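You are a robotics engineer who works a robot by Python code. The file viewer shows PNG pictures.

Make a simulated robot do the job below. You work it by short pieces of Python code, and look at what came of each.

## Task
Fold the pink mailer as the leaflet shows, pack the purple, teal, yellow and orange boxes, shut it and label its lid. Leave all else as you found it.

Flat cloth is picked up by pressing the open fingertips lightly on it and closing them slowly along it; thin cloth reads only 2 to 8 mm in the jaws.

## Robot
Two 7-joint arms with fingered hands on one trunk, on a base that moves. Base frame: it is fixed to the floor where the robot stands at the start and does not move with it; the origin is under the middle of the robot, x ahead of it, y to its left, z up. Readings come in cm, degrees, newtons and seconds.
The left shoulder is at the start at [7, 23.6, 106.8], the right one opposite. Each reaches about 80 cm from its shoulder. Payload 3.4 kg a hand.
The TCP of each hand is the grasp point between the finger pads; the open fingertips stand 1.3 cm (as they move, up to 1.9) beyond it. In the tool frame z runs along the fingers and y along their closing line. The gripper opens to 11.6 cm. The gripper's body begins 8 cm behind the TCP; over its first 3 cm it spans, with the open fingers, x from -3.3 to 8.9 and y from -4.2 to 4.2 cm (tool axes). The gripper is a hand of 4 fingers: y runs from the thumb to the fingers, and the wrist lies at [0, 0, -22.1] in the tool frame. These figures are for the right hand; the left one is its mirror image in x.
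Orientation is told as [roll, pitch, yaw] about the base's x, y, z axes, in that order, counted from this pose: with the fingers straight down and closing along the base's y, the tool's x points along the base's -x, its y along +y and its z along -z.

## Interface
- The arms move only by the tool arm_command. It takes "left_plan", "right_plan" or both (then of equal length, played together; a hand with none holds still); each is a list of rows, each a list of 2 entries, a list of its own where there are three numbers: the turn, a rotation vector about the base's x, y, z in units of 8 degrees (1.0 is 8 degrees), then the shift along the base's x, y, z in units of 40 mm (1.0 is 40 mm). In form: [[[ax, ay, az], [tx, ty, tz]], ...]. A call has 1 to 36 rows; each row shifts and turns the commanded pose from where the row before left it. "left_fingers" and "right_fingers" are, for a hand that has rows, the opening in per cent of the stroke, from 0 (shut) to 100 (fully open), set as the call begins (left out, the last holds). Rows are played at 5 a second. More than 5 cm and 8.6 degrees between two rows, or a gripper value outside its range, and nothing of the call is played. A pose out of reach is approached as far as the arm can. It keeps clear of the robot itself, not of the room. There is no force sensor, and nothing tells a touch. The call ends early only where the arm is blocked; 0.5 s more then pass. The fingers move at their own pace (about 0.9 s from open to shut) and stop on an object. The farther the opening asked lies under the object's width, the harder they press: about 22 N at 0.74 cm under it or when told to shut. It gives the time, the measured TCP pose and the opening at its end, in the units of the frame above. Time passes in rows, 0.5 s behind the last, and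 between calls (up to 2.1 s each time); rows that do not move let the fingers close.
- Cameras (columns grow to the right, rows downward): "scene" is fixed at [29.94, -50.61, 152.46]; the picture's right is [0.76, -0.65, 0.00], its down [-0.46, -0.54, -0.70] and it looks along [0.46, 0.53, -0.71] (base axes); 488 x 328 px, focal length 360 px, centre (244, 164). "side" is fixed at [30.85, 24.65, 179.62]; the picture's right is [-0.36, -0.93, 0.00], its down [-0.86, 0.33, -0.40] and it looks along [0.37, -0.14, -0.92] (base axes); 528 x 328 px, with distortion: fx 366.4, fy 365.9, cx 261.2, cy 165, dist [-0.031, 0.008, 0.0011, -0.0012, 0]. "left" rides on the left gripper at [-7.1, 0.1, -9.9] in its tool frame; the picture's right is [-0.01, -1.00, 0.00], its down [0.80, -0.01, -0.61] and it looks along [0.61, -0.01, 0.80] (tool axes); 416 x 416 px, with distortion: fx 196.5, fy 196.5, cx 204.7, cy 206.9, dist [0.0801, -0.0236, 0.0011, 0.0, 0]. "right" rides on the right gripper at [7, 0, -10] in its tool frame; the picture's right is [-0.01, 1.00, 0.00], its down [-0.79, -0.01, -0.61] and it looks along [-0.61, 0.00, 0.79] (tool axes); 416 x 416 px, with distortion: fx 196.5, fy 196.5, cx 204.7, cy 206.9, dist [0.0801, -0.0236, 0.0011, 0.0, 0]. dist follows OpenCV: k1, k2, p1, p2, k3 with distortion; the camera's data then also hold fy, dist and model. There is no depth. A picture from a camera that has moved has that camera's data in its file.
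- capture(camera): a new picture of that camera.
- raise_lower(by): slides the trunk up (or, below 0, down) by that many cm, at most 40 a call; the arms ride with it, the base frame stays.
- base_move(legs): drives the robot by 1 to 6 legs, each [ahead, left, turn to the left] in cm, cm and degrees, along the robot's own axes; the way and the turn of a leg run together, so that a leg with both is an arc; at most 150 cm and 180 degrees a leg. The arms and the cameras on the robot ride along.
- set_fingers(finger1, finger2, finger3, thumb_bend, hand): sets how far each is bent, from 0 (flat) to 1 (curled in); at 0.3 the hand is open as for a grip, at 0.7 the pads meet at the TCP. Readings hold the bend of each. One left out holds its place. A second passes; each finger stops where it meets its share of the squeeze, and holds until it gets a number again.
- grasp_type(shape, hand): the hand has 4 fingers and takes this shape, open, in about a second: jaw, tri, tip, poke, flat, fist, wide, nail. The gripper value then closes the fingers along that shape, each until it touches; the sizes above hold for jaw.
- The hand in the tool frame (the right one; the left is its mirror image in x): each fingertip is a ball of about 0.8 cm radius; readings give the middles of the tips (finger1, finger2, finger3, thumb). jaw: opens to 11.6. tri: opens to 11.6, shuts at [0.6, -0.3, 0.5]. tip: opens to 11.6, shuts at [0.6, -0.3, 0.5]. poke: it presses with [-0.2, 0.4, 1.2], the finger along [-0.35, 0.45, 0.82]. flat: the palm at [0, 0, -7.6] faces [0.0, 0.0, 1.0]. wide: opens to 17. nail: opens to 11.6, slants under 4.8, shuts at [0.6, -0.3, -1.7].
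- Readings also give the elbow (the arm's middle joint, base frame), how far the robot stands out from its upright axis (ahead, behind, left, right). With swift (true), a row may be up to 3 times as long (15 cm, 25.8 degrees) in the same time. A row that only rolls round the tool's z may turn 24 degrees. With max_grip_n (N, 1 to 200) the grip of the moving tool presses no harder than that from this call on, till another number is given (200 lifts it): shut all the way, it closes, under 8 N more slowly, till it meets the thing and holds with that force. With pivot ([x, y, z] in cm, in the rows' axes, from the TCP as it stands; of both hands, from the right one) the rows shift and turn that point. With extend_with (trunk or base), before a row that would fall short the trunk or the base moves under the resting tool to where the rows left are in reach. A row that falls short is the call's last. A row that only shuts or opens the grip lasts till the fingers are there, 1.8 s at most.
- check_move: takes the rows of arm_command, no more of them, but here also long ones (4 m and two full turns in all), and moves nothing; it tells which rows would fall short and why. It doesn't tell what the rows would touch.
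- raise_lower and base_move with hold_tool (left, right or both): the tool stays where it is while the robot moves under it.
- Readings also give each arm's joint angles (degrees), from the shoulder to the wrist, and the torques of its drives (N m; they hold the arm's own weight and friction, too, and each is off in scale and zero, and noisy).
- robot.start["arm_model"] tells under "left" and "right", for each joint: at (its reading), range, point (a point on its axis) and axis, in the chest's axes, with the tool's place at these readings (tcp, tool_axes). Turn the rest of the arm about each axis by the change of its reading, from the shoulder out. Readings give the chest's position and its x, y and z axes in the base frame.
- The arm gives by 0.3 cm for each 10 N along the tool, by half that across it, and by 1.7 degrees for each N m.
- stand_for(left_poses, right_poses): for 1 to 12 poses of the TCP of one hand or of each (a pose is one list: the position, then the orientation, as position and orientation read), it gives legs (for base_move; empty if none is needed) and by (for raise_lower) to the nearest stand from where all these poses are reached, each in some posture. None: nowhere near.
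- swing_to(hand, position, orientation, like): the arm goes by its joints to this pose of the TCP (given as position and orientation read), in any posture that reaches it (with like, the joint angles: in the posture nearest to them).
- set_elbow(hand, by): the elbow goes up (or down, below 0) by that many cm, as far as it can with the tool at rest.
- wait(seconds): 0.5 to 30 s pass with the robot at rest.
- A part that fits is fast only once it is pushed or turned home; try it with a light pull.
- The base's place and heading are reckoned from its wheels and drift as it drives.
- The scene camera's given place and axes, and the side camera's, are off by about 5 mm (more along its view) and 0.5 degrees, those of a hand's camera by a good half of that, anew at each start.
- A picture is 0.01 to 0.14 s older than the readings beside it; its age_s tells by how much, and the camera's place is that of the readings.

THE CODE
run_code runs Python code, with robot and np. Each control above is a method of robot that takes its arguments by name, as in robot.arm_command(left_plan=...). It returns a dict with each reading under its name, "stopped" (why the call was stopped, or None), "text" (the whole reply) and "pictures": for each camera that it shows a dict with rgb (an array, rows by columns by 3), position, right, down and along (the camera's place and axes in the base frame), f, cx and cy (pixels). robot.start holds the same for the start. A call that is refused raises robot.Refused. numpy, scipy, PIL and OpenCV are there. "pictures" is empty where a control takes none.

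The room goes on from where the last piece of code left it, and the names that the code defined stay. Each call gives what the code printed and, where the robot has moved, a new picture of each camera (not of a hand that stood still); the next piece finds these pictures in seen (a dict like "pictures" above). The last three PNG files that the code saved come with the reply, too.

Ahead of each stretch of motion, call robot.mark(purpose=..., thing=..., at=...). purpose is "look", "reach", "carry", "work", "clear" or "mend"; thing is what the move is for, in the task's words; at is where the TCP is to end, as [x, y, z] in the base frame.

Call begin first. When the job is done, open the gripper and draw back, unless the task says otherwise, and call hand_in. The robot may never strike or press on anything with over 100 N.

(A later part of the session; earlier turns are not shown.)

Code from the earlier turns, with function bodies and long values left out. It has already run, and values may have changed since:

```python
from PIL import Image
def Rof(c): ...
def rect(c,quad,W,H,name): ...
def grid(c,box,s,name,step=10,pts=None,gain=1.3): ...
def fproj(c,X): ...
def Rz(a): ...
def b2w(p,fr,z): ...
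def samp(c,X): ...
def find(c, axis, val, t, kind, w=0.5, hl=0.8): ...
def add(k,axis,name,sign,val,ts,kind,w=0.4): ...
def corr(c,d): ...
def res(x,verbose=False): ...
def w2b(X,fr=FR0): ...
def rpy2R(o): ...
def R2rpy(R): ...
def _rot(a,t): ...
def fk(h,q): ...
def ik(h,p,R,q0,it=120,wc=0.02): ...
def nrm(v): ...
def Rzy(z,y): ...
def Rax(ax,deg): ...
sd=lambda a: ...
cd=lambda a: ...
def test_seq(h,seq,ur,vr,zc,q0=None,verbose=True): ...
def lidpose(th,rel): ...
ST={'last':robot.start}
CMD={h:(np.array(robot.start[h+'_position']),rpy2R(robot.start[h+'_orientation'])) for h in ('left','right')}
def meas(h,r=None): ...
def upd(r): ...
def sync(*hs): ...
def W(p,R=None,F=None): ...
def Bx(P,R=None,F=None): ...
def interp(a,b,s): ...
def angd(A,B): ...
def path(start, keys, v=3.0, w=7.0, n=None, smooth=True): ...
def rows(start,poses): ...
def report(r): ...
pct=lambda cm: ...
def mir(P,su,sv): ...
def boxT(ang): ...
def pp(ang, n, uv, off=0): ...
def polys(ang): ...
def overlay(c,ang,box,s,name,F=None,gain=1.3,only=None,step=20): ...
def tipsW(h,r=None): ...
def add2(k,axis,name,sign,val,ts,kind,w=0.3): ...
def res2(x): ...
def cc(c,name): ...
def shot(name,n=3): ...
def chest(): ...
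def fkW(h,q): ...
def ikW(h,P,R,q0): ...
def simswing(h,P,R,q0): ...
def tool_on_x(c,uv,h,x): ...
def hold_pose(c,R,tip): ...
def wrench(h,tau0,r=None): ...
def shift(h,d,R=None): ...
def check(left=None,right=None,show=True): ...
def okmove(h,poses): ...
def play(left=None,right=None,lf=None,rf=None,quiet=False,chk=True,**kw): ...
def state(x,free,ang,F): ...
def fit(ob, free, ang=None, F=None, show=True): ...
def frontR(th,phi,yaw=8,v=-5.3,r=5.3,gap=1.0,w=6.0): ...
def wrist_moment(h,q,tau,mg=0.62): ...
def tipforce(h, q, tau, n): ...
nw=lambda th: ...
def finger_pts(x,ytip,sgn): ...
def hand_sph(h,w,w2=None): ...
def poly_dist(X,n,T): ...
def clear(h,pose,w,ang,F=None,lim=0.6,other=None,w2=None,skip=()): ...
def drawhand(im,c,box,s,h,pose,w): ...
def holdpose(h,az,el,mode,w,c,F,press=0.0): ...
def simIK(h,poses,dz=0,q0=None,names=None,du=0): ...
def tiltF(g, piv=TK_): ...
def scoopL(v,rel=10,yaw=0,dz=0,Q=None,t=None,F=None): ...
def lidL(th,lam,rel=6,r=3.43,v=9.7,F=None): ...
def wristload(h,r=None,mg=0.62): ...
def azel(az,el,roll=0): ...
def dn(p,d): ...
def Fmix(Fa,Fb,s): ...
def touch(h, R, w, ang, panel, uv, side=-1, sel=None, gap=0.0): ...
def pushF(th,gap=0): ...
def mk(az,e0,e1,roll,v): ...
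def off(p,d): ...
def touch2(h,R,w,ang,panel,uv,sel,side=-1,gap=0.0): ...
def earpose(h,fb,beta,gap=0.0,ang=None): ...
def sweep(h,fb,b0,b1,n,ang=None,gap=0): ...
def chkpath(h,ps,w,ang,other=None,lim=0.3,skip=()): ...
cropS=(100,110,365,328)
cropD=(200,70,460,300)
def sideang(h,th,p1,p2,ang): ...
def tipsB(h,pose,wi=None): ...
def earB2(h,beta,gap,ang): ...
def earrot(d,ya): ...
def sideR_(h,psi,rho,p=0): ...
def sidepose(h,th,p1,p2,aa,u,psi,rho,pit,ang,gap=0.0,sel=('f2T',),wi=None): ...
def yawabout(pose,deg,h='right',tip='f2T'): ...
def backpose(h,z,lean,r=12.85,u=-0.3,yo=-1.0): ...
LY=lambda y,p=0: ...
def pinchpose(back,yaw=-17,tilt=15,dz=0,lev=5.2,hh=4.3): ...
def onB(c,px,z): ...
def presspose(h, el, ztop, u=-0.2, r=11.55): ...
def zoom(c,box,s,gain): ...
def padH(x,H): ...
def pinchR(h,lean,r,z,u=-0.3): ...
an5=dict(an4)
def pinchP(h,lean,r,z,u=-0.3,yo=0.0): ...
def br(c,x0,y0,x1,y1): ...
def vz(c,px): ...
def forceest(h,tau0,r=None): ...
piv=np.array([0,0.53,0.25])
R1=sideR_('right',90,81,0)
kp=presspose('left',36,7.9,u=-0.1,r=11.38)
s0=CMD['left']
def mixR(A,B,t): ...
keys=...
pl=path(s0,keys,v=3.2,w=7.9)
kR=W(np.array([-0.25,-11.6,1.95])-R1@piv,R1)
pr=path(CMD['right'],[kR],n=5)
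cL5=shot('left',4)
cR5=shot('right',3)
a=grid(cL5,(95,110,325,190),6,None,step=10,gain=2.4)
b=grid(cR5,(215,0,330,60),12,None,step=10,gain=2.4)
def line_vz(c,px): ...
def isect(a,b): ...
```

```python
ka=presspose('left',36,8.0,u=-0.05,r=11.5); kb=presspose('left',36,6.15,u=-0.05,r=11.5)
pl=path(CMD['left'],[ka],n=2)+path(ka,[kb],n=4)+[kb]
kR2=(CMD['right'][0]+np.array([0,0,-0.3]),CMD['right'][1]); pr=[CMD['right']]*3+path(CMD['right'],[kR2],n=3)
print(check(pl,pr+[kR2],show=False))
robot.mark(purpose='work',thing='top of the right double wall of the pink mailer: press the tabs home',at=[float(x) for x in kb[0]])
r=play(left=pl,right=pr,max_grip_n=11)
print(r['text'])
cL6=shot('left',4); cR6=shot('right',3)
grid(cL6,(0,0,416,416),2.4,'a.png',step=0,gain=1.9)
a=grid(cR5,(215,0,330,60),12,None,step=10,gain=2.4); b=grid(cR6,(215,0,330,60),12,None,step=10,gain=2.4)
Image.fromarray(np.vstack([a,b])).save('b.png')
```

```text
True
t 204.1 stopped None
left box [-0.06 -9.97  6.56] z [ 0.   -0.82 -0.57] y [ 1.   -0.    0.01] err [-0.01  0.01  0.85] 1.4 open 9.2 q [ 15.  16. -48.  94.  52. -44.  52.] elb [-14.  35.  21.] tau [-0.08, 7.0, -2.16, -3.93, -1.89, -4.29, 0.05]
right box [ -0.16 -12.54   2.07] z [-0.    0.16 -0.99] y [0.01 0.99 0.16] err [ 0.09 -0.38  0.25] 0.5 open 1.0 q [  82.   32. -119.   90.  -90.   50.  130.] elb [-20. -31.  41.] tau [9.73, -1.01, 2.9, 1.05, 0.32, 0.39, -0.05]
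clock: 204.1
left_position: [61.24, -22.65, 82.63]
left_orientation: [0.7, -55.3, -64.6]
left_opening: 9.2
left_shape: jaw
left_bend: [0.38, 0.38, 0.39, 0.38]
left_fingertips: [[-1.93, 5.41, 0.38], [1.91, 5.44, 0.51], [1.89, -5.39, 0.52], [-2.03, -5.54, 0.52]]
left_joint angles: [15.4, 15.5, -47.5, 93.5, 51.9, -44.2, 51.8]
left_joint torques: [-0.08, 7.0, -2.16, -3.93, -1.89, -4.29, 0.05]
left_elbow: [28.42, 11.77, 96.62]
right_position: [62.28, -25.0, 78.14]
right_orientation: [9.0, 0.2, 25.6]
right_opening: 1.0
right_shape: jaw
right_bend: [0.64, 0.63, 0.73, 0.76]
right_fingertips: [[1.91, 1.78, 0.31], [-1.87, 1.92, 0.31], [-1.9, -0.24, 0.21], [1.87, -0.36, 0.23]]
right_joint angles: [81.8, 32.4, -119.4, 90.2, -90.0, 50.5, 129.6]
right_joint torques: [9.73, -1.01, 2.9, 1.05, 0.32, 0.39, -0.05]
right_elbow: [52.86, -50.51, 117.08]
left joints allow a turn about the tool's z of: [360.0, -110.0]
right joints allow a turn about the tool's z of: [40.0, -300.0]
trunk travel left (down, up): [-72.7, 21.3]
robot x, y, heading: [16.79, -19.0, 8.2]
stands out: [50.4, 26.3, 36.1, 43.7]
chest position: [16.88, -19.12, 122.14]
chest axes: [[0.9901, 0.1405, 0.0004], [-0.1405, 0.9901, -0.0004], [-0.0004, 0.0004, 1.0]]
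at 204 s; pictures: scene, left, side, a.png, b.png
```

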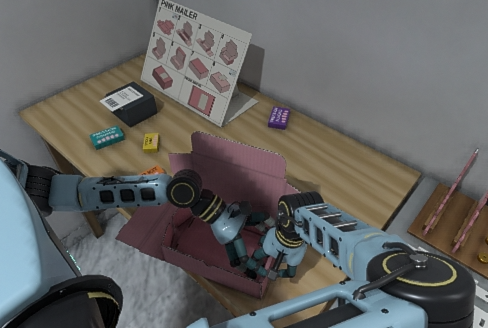

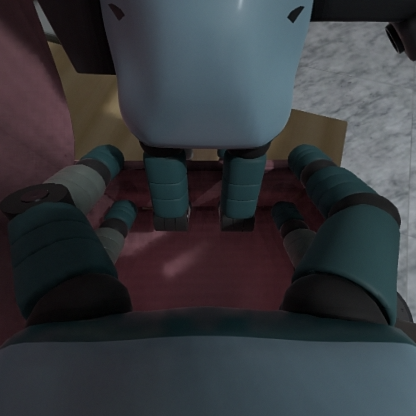

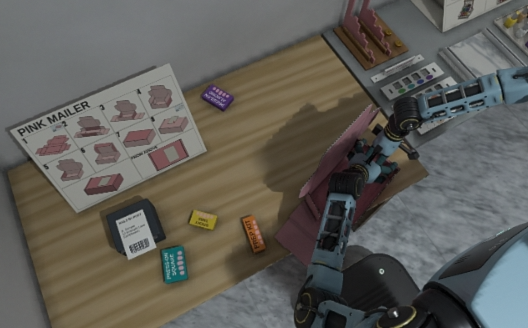

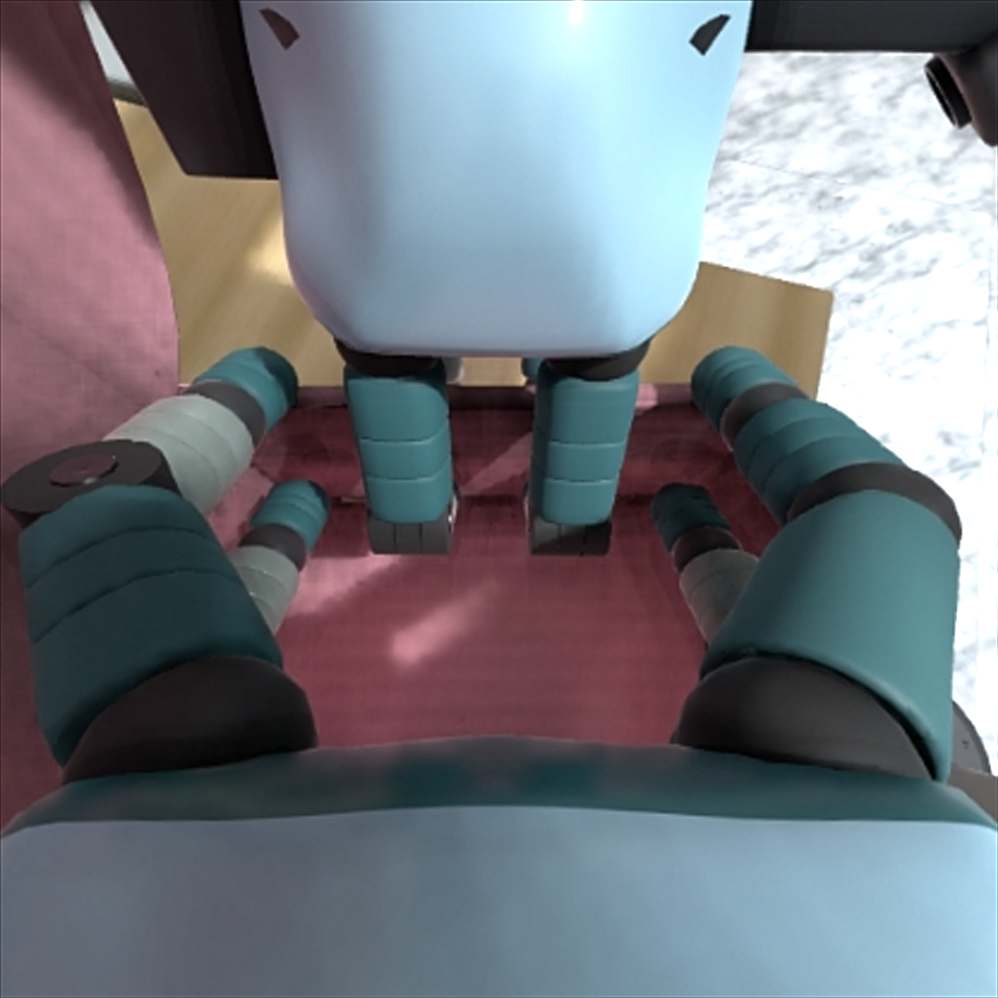

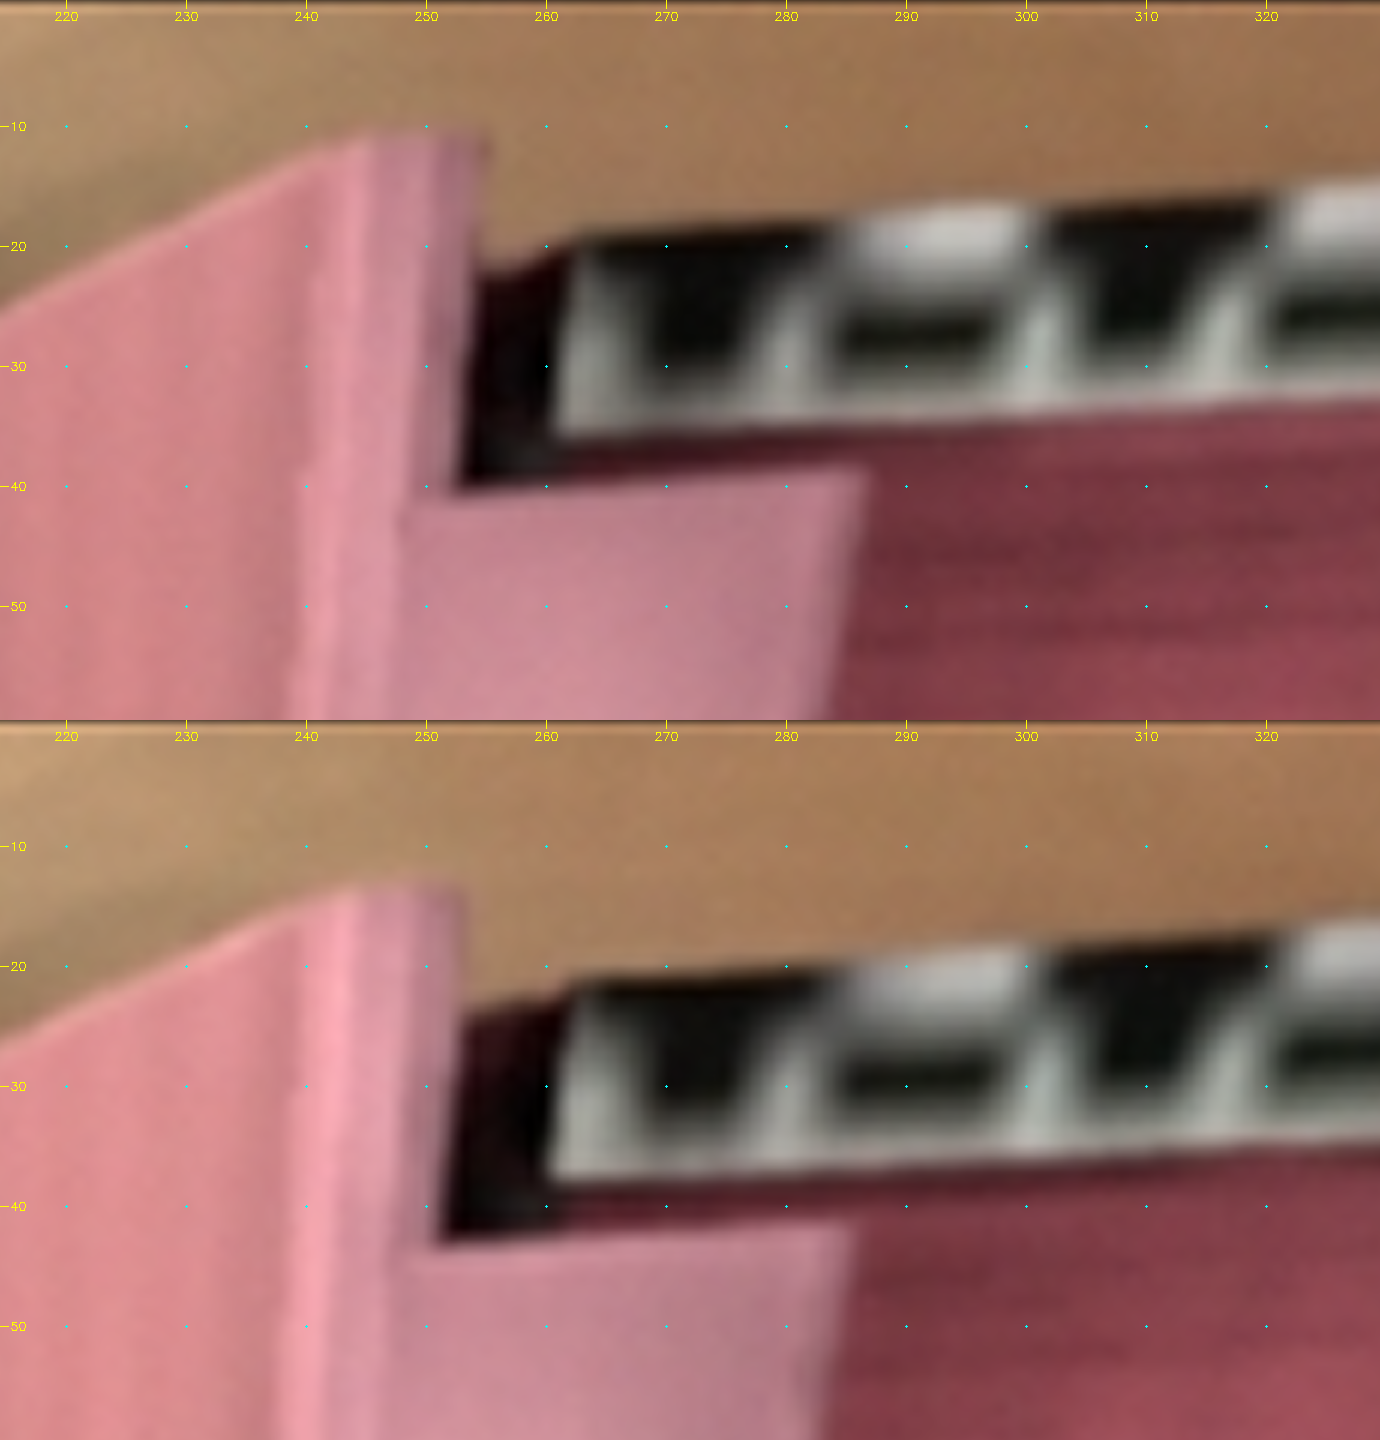

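```python
cL6=shot('left',10)
a=grid(cL6,(125,150,215,225),9,None,step=10,gain=3.2); b=grid(cL6,(200,150,290,225),9,None,step=10,gain=4.0)
Image.fromarray(np.hstack([a,b])).save('a.png')
print(Bx(cL6['position']).round(2))
for px in [(145,207),(145,210),(205,206),(205,209),(205,160),(205,170)]:
    print(px,onB(cL6,px,7.1).round(2),onB(cL6,px,0.12).round(2))
grid(cR6,(0,0,416,416),2.4,'b.png',step=0,gain=1.9)
```

```text
[ 0.06 -5.67 17.77]
(145, 207) [[ 3.43 -9.07  7.1 ]] [[  5.64 -11.29   0.12]]
(145, 210) [[ 3.41 -8.89  7.1 ]] [[  5.61 -11.     0.12]]
(205, 206) [[ 0.04 -9.14  7.1 ]] [[  0.02 -11.41   0.12]]
(205, 209) [[ 0.04 -8.96  7.1 ]] [[  0.02 -11.11   0.12]]
(205, 160) [[  0.04 -12.11   7.1 ]] [[  0.03 -16.33   0.12]]
(205, 170) [[  0.04 -11.43   7.1 ]] [[  0.03 -15.2    0.12]]
at 204 s; pictures: a.png, b.png
```

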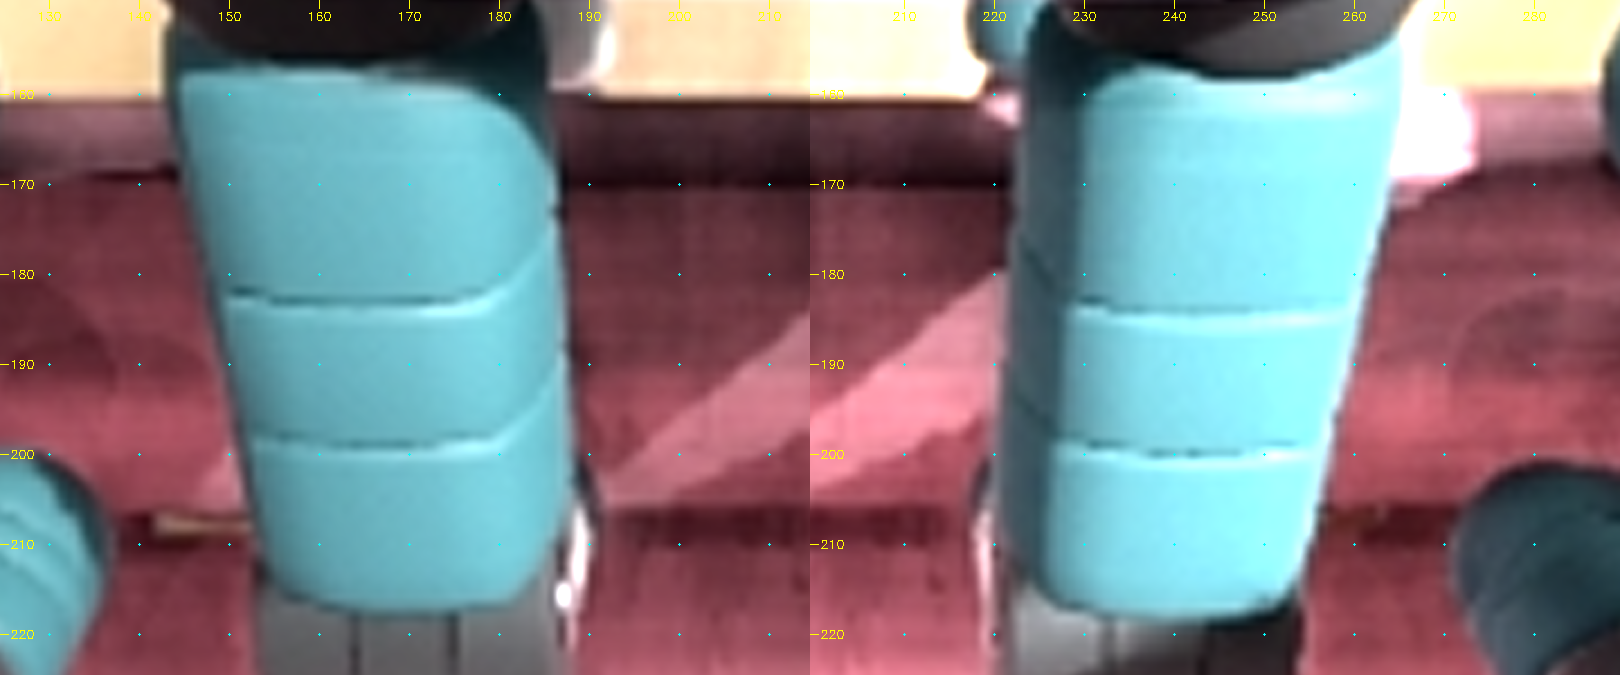

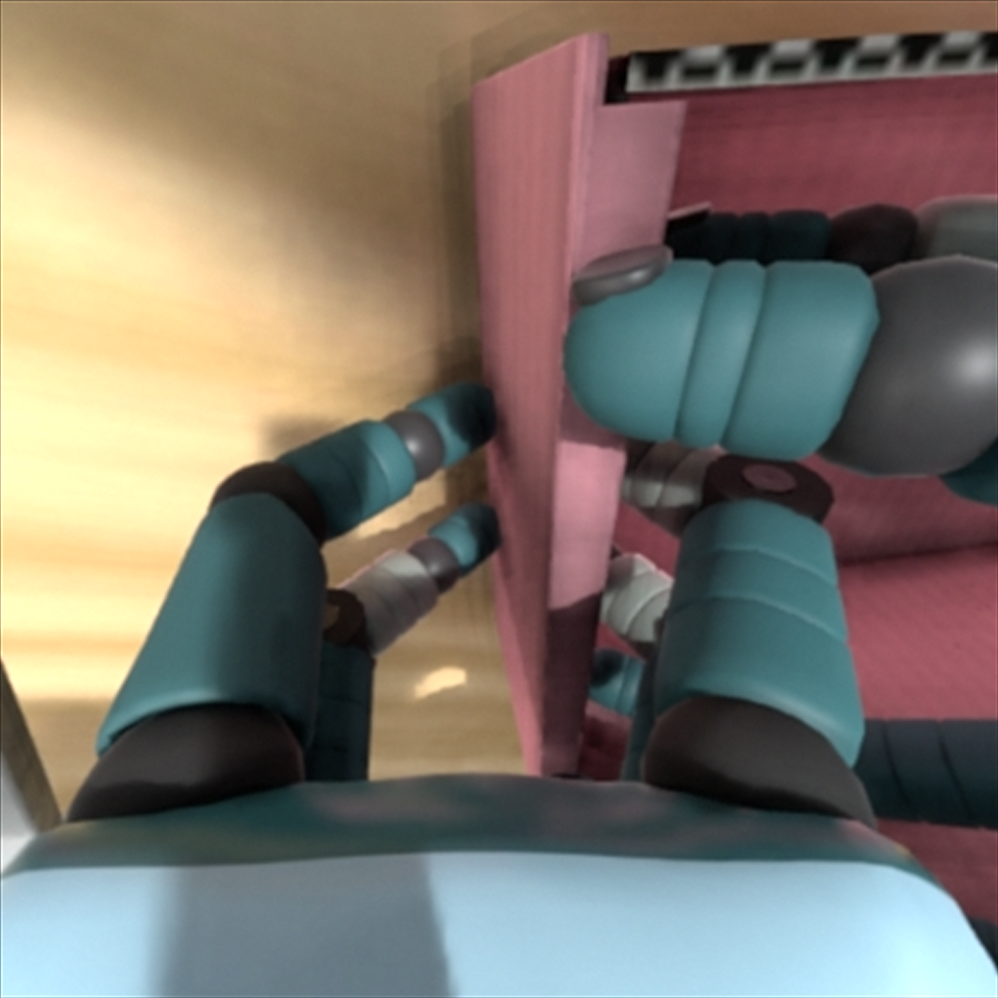

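```python
robot.mark(purpose='work',thing='right inner wall of the pink mailer: let the tabs drop into the slots',at=[float(x) for x in CMD['right'][0]])
r=robot.set_fingers(finger1=0.615,finger2=0.61,hand='right'); upd(r); report(r); print(r['text'])
cL7=shot('left',8); cR7=shot('right',3)
a=grid(cR6,(215,0,330,60),12,None,step=10,gain=2.4); b=grid(cR7,(215,0,330,60),12,None,step=10,gain=2.4)
Image.fromarray(np.vstack([a,b])).save('b.png')
a=grid(cL6,(125,150,215,225),9,None,step=10,gain=3.2); b=grid(cL7,(125,150,215,225),9,None,step=10,gain=3.2)
Image.fromarray(np.hstack([a,b])).save('a.png')
```

```text
t 205.0 stopped None
left box [  0.   -10.03   6.63] z [ 0.   -0.82 -0.57] y [ 1.  0. -0.] err [ 0.05 -0.05  0.92] 1.3 open 9.15 q [ 15.  15. -47.  94.  52. -44.  52.] elb [-14.  35.  21.] tau [-0.6, 6.95, -1.63, -3.49, -2.45, -4.09, -0.14]
right box [ -0.19 -12.43   1.85] z [-0.    0.16 -0.99] y [0.01 0.99 0.16] err [ 0.06 -0.27  0.03] 0.5 open 1.03 q [  82.   32. -120.   90.  -90.   50.  130.] elb [-20. -31.  41.] tau [14.86, -1.75, 7.32, 1.21, 0.39, -0.08, -0.01]
clock: 205.0
left_position: [61.32, -22.67, 82.7]
left_orientation: [-0.2, -55.3, -63.5]
left_opening: 9.15
left_shape: jaw
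left_bend: [0.38, 0.38, 0.39, 0.39]
left_fingertips: [[-1.9, 5.36, 0.49], [1.91, 5.44, 0.51], [1.89, -5.39, 0.52], [-1.9, -5.57, 0.35]]
left_joint angles: [15.3, 15.4, -47.3, 93.5, 51.9, -44.4, 52.4]
left_joint torques: [-0.6, 6.95, -1.63, -3.49, -2.45, -4.09, -0.14]
left_elbow: [28.42, 11.77, 96.62]
right_position: [62.2, -24.92, 77.92]
right_orientation: [9.1, 0.3, 25.7]
right_opening: 1.03
right_shape: fingers
right_bend: [0.61, 0.61, 0.73, 0.76]
right_fingertips: [[1.91, 2.2, 0.14], [-1.95, 2.33, 0.16], [-1.97, -0.4, 0.32], [1.78, -0.36, 0.22]]
right_joint angles: [81.6, 32.4, -119.6, 90.1, -90.1, 50.4, 129.6]
right_joint torques: [14.86, -1.75, 7.32, 1.21, 0.39, -0.08, -0.01]
right_elbow: [52.57, -50.56, 116.84]
trunk travel left (down, up): [-72.7, 21.3]
robot x, y, heading: [16.78, -19.0, 8.2]
stands out: [50.3, 26.3, 36.0, 43.8]
chest position: [16.91, -19.3, 122.04]
chest axes: [[0.9901, 0.1404, -0.0001], [-0.1404, 0.9901, 0.0002], [0.0001, -0.0002, 1.0]]
at 205 s; pictures: scene, right, side, b.png, a.png
```

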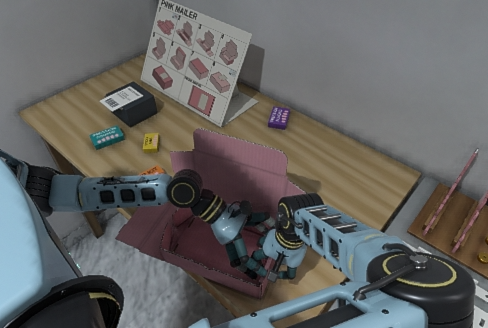

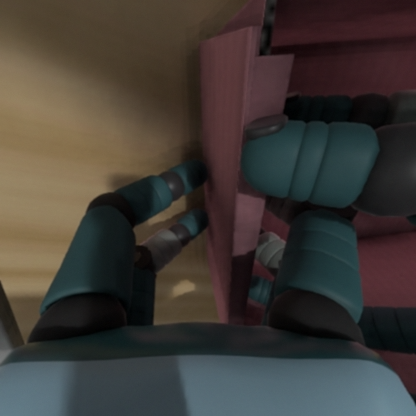

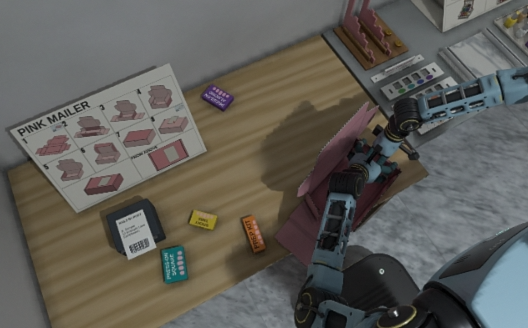

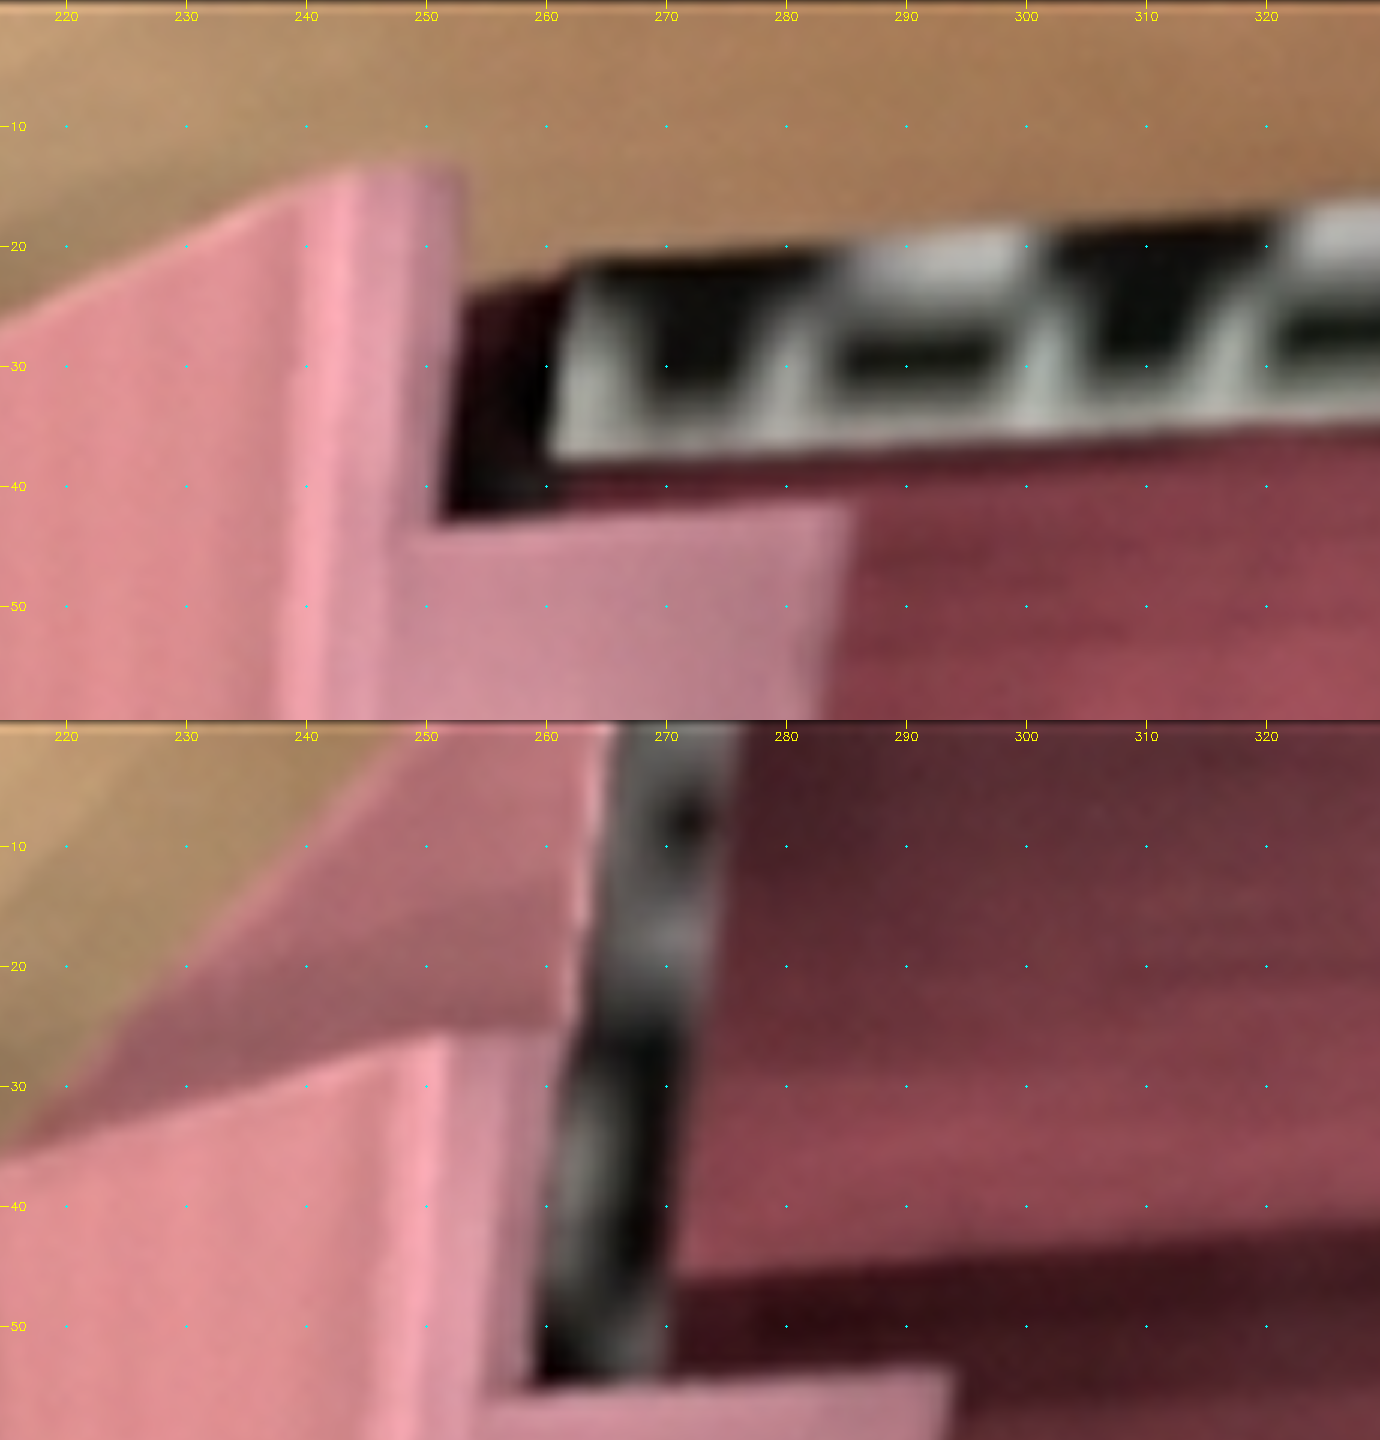

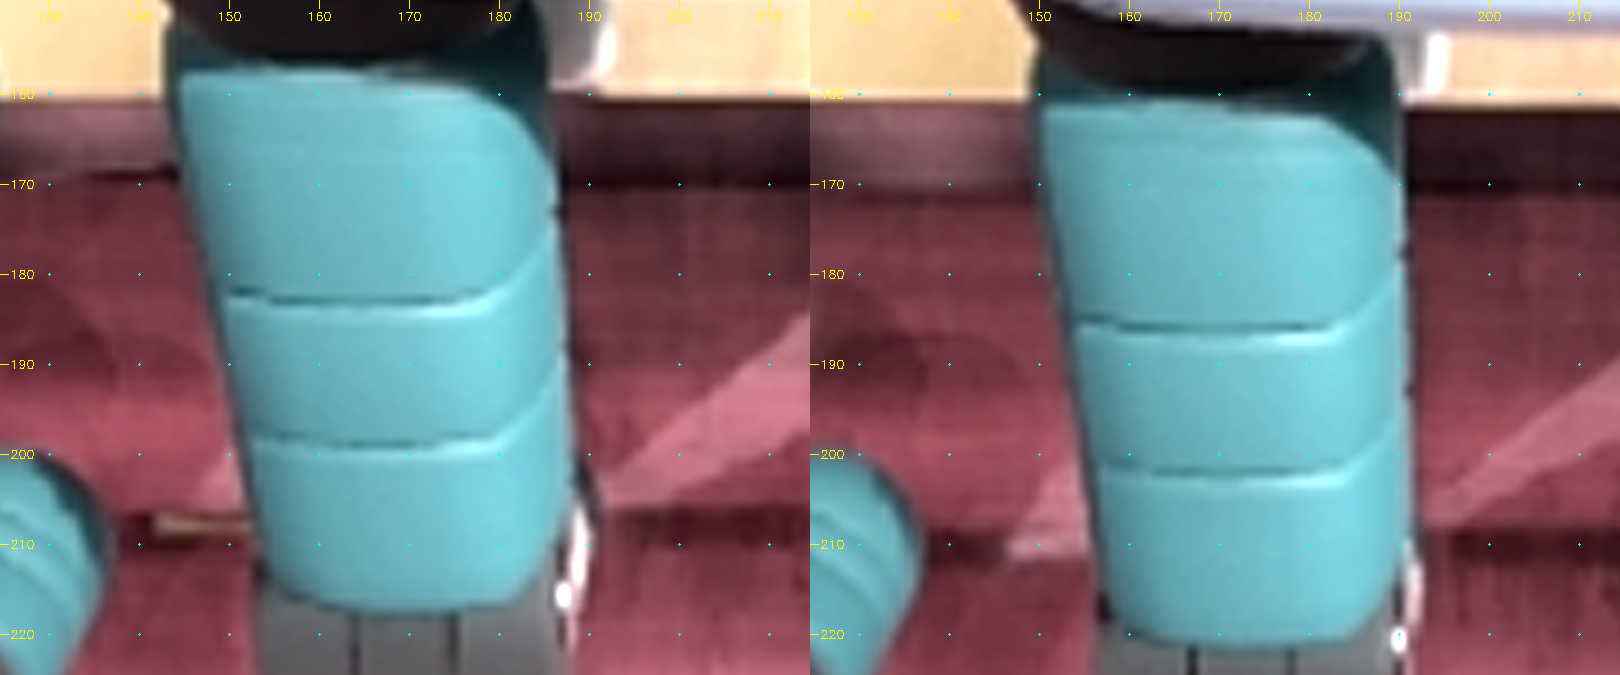

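```python
grid(cR7,(0,0,416,416),2.4,'a.png',step=20,gain=1.9); grid(cL7,(0,0,416,416),2.4,'b.png',step=20,gain=1.9)
cS3=shot('scene',4); cD3=shot('side',4)
an6=dict(an5); an6.update(front=82,back=84)
a=overlay(cS3,an6,cropS,3.5,None,only=['base','front','back','lid','tuck','sideL','innerL']); b=overlay(cD3,an6,cropD,3.5,None,only=['base','front','back','lid','tuck','sideL','innerL','dustR','dustL'])
H=max(a.shape[0],b.shape[0]); Image.fromarray(np.hstack([padH(a,H),padH(b,H)])).save('c.png')
for nm,cl,cr,p in [('5',cL5,cR5,[(205,121.3),(205,126.3),(252.5,40.5),(286.7,38.5)]),('6',cL6,cR6,[(205,160.5),(205,170),(251,43),(285.7,41.3)]),('7',cL7,cR7,[(205,161.3),(205,171.3),(258.7,55),(294,53.6)])]:
    wl=onB(cl,p[1],7.1)[0,1]-onB(cl,p[0],7.1)[0,1]; sl=vz(cl,p[1])[1]; wr=onB(cr,p[3],7.0)[0,1]-onB(cr,p[2],7.0)[0,1]; sr=vz(cr,p[3])[1]
    print(nm,'L width',wl.round(3),'slope',(sl[1]/sl[2]).round(2),'R width',wr.round(3),'slope',(sr[1]/sr[2]).round(2))
```

```text
5 L width 0.445 slope 0.8 R width 0.726 slope -0.5
6 L width 0.648 slope 0.54 R width 0.726 slope -0.5
7 L width 0.677 slope 0.53 R width 0.723 slope -0.55
at 205 s; pictures: a.png, b.png, c.png
```

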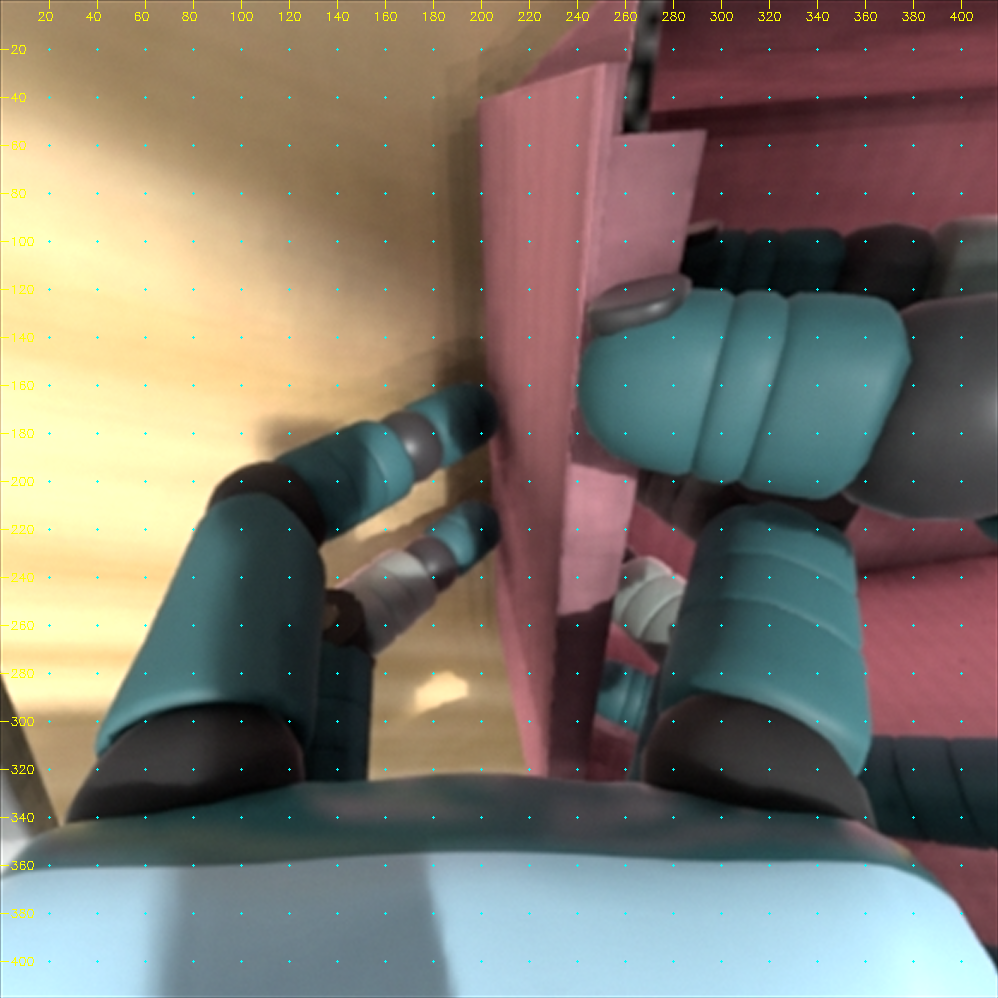

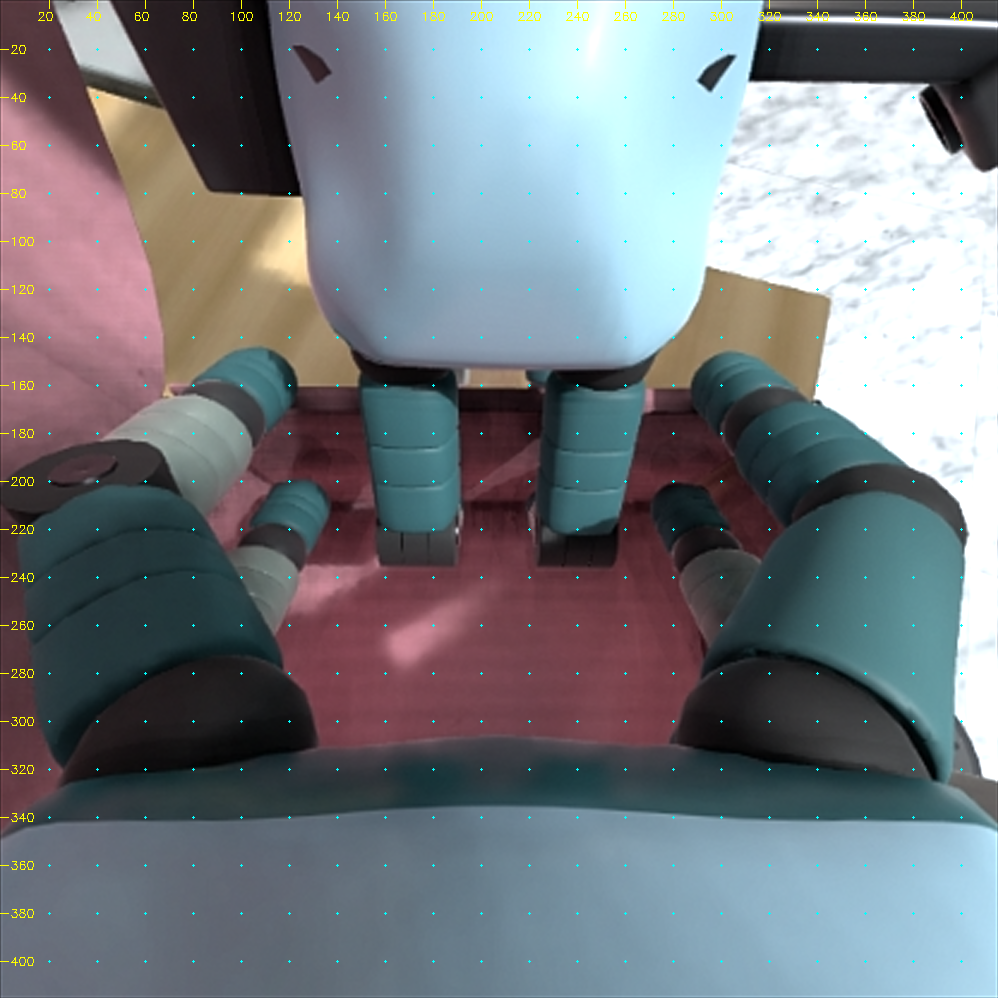

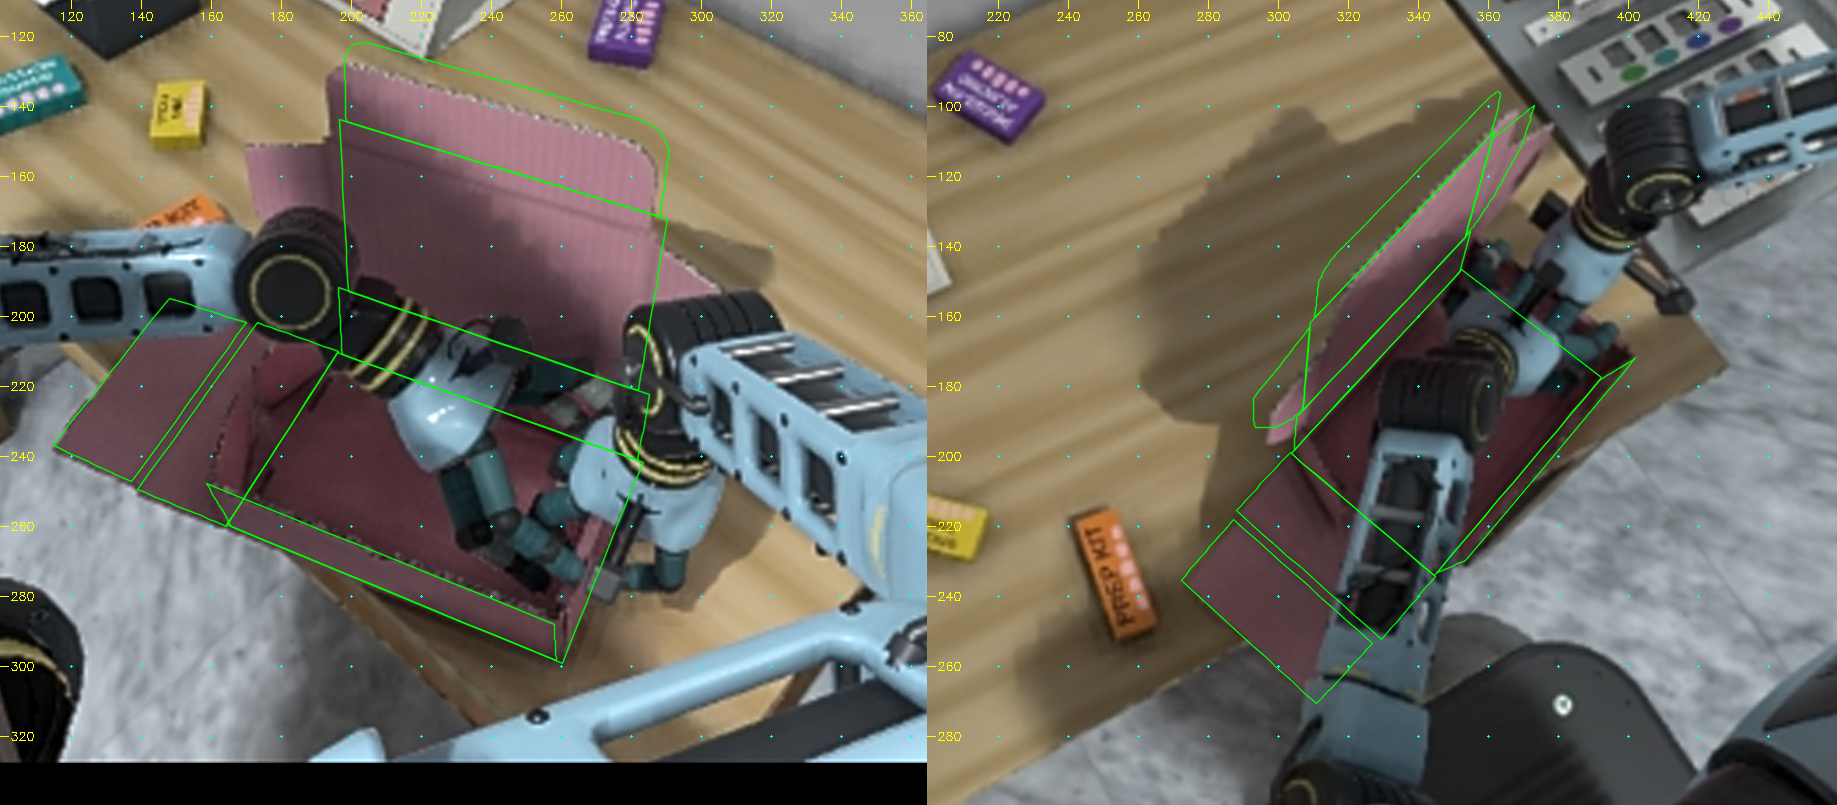

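```python
ob=[(cR7,'sideR',((-7.8,-11.92,-0.1),(-7.8,-18.87,-0.1)),[(200,41),(225,33),(250,26)]),
    (cR7,'sideR',((-7.8,-11.92,-0.1),(7.8,-11.92,-0.1)),[(200,41),(200.5,100),(202,150)]),
    (cR7,'sideR',((-7.8,-18.87,0.1),(7.8,-18.87,0.1)),[(261,27),(258.7,54)]),
    (cR7,'front',((-7.7,-11.64,0),(-14.6,-11.64,0)),[(216,34),(232,17),(248,1)]),
    (cR7,'base',((-7.6,-11,0.1),(-7.6,0,0.1)),[(275,46),(330,42),(400,38)])]
a_,F_=fit(ob,['du','dv','yaw','sideR','front'],ang=an6)
overlay(cR7,a_,(150,0,416,200),4.5,'a.png',F=F_,only=['base','front','earFR','sideR','spineR'],gain=2.2)
overlay(cL7,a_,(0,100,416,300),3.5,'b.png',F=F_,only=['base','front','back','sideR','spineR','innerR'],gain=2.4)
```

```text
{'du': (-0.24, 0.08), 'dv': (-0.09, 0.05), 'yaw': (0.08, 0.41), 'sideR': (89.7, 0.4), 'front': (83.49, 0.59)} res [-0.4 -0.3  0.4 -0.9  0.1  0.2  0.4 -0.3 -0.5 -0.3  0.3  0.5 -0.  -0.3]
at 205 s; pictures: a.png, b.png
```

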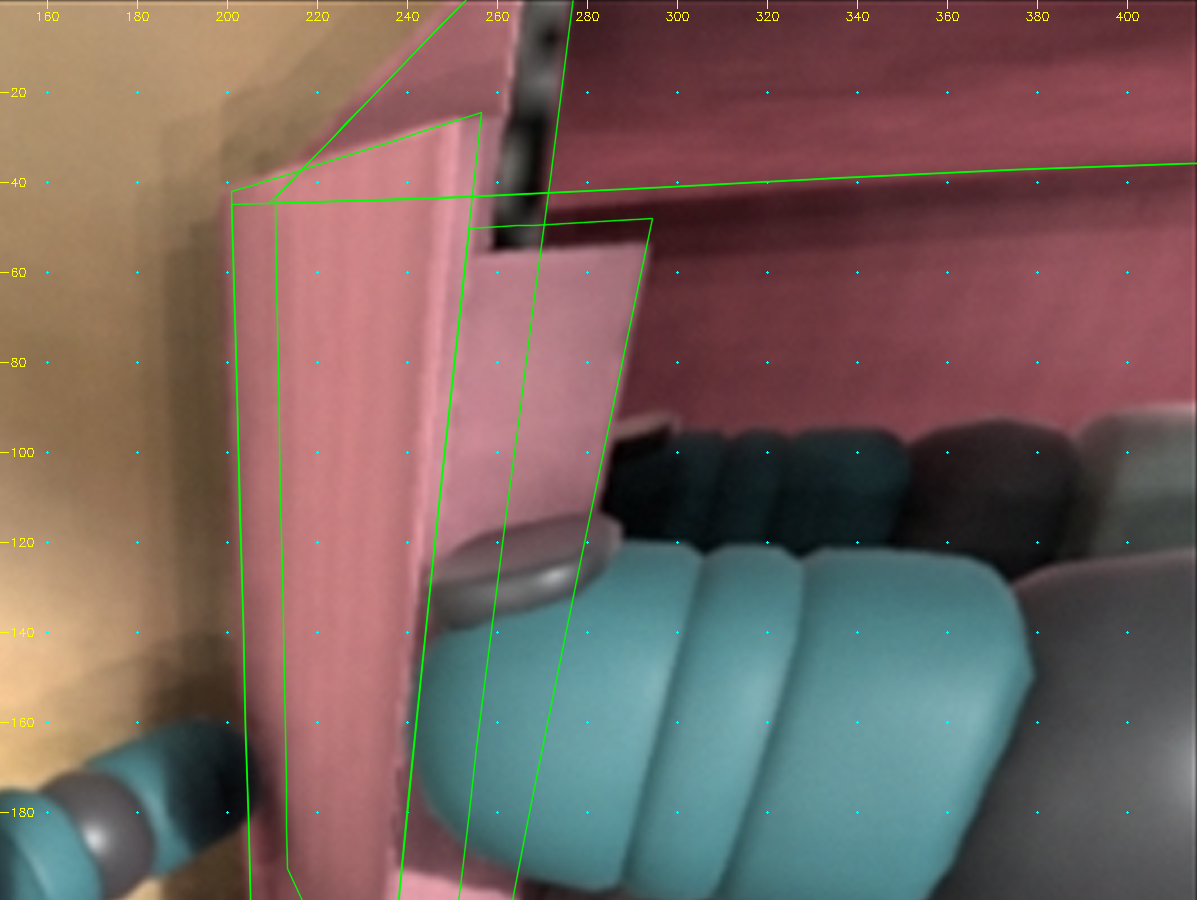

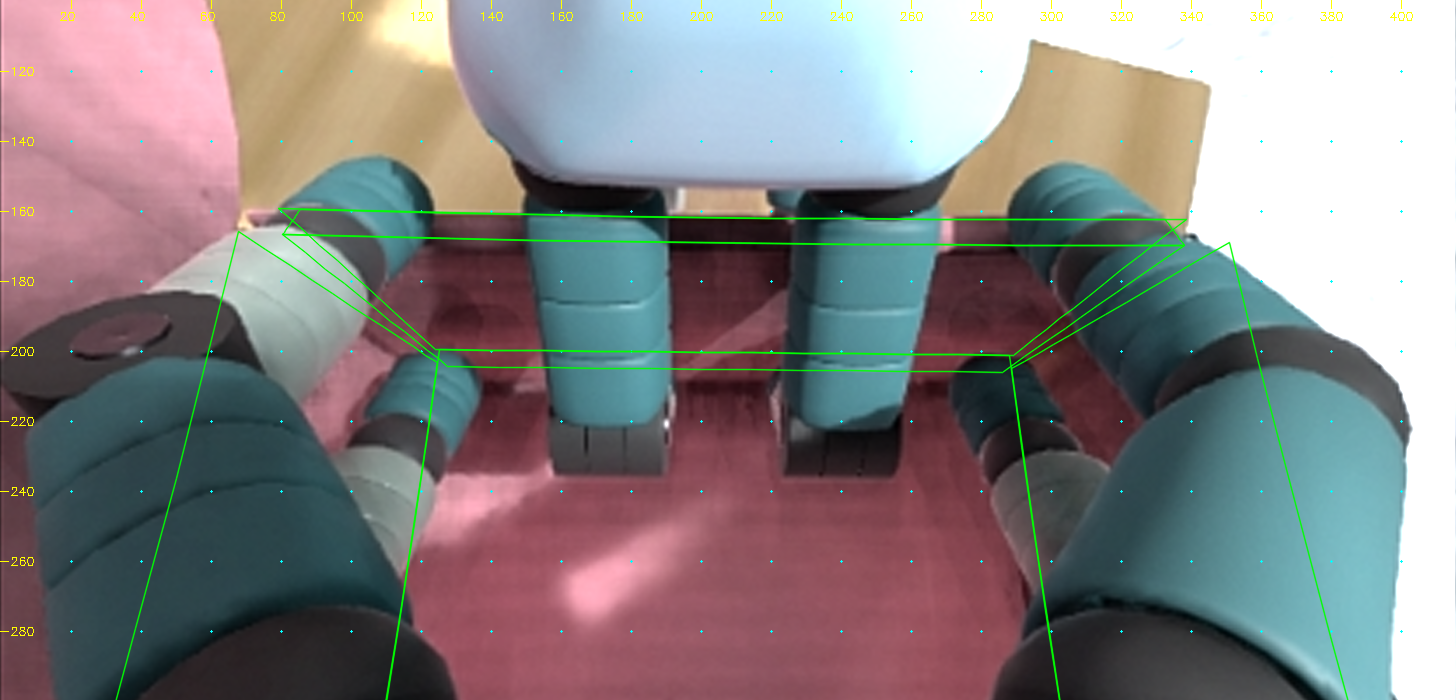

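```python
robot.mark(purpose='work',thing='right inner wall of the pink mailer: check that the tabs hold',at=[float(x) for x in CMD['right'][0]])
r=robot.set_fingers(finger1=0.55,finger2=0.55,hand='right'); upd(r); report(r); print(r['right_fingertips'])
cL8=shot('left',8); cR8=shot('right',3)
a=grid(cL7,(125,150,215,225),9,None,step=10,gain=3.2); b=grid(cL8,(125,150,215,225),9,None,step=10,gain=3.2)
Image.fromarray(np.hstack([a,b])).save('a.png')
```

```text
t 206.0 stopped None
left box [ -0.   -10.02   6.66] z [-0.   -0.82 -0.57] y [ 1.    0.   -0.01] err [ 0.05 -0.04  0.95] 1.4 open 9.25 q [ 15.  15. -47.  94.  52. -44.  52.] elb [-14.  35.  20.] tau [0.76, 7.59, -2.13, -4.12, -2.47, -4.26, -0.42]
right box [ -0.2  -12.42   1.86] z [-0.    0.16 -0.99] y [0.01 0.99 0.16] err [ 0.05 -0.26  0.04] 0.5 open 1.8 q [  82.   32. -120.   90.  -90.   50.  130.] elb [-20. -31.  41.] tau [15.4, -1.32, 7.41, 1.23, 0.38, -0.14, 0.0]
[[1.9, 2.99, 0.57], [-1.81, 2.87, 0.36], [-1.97, -0.4, 0.32], [1.83, -0.39, 0.27]]
at 206 s; pictures: scene, right, side, a.png
```

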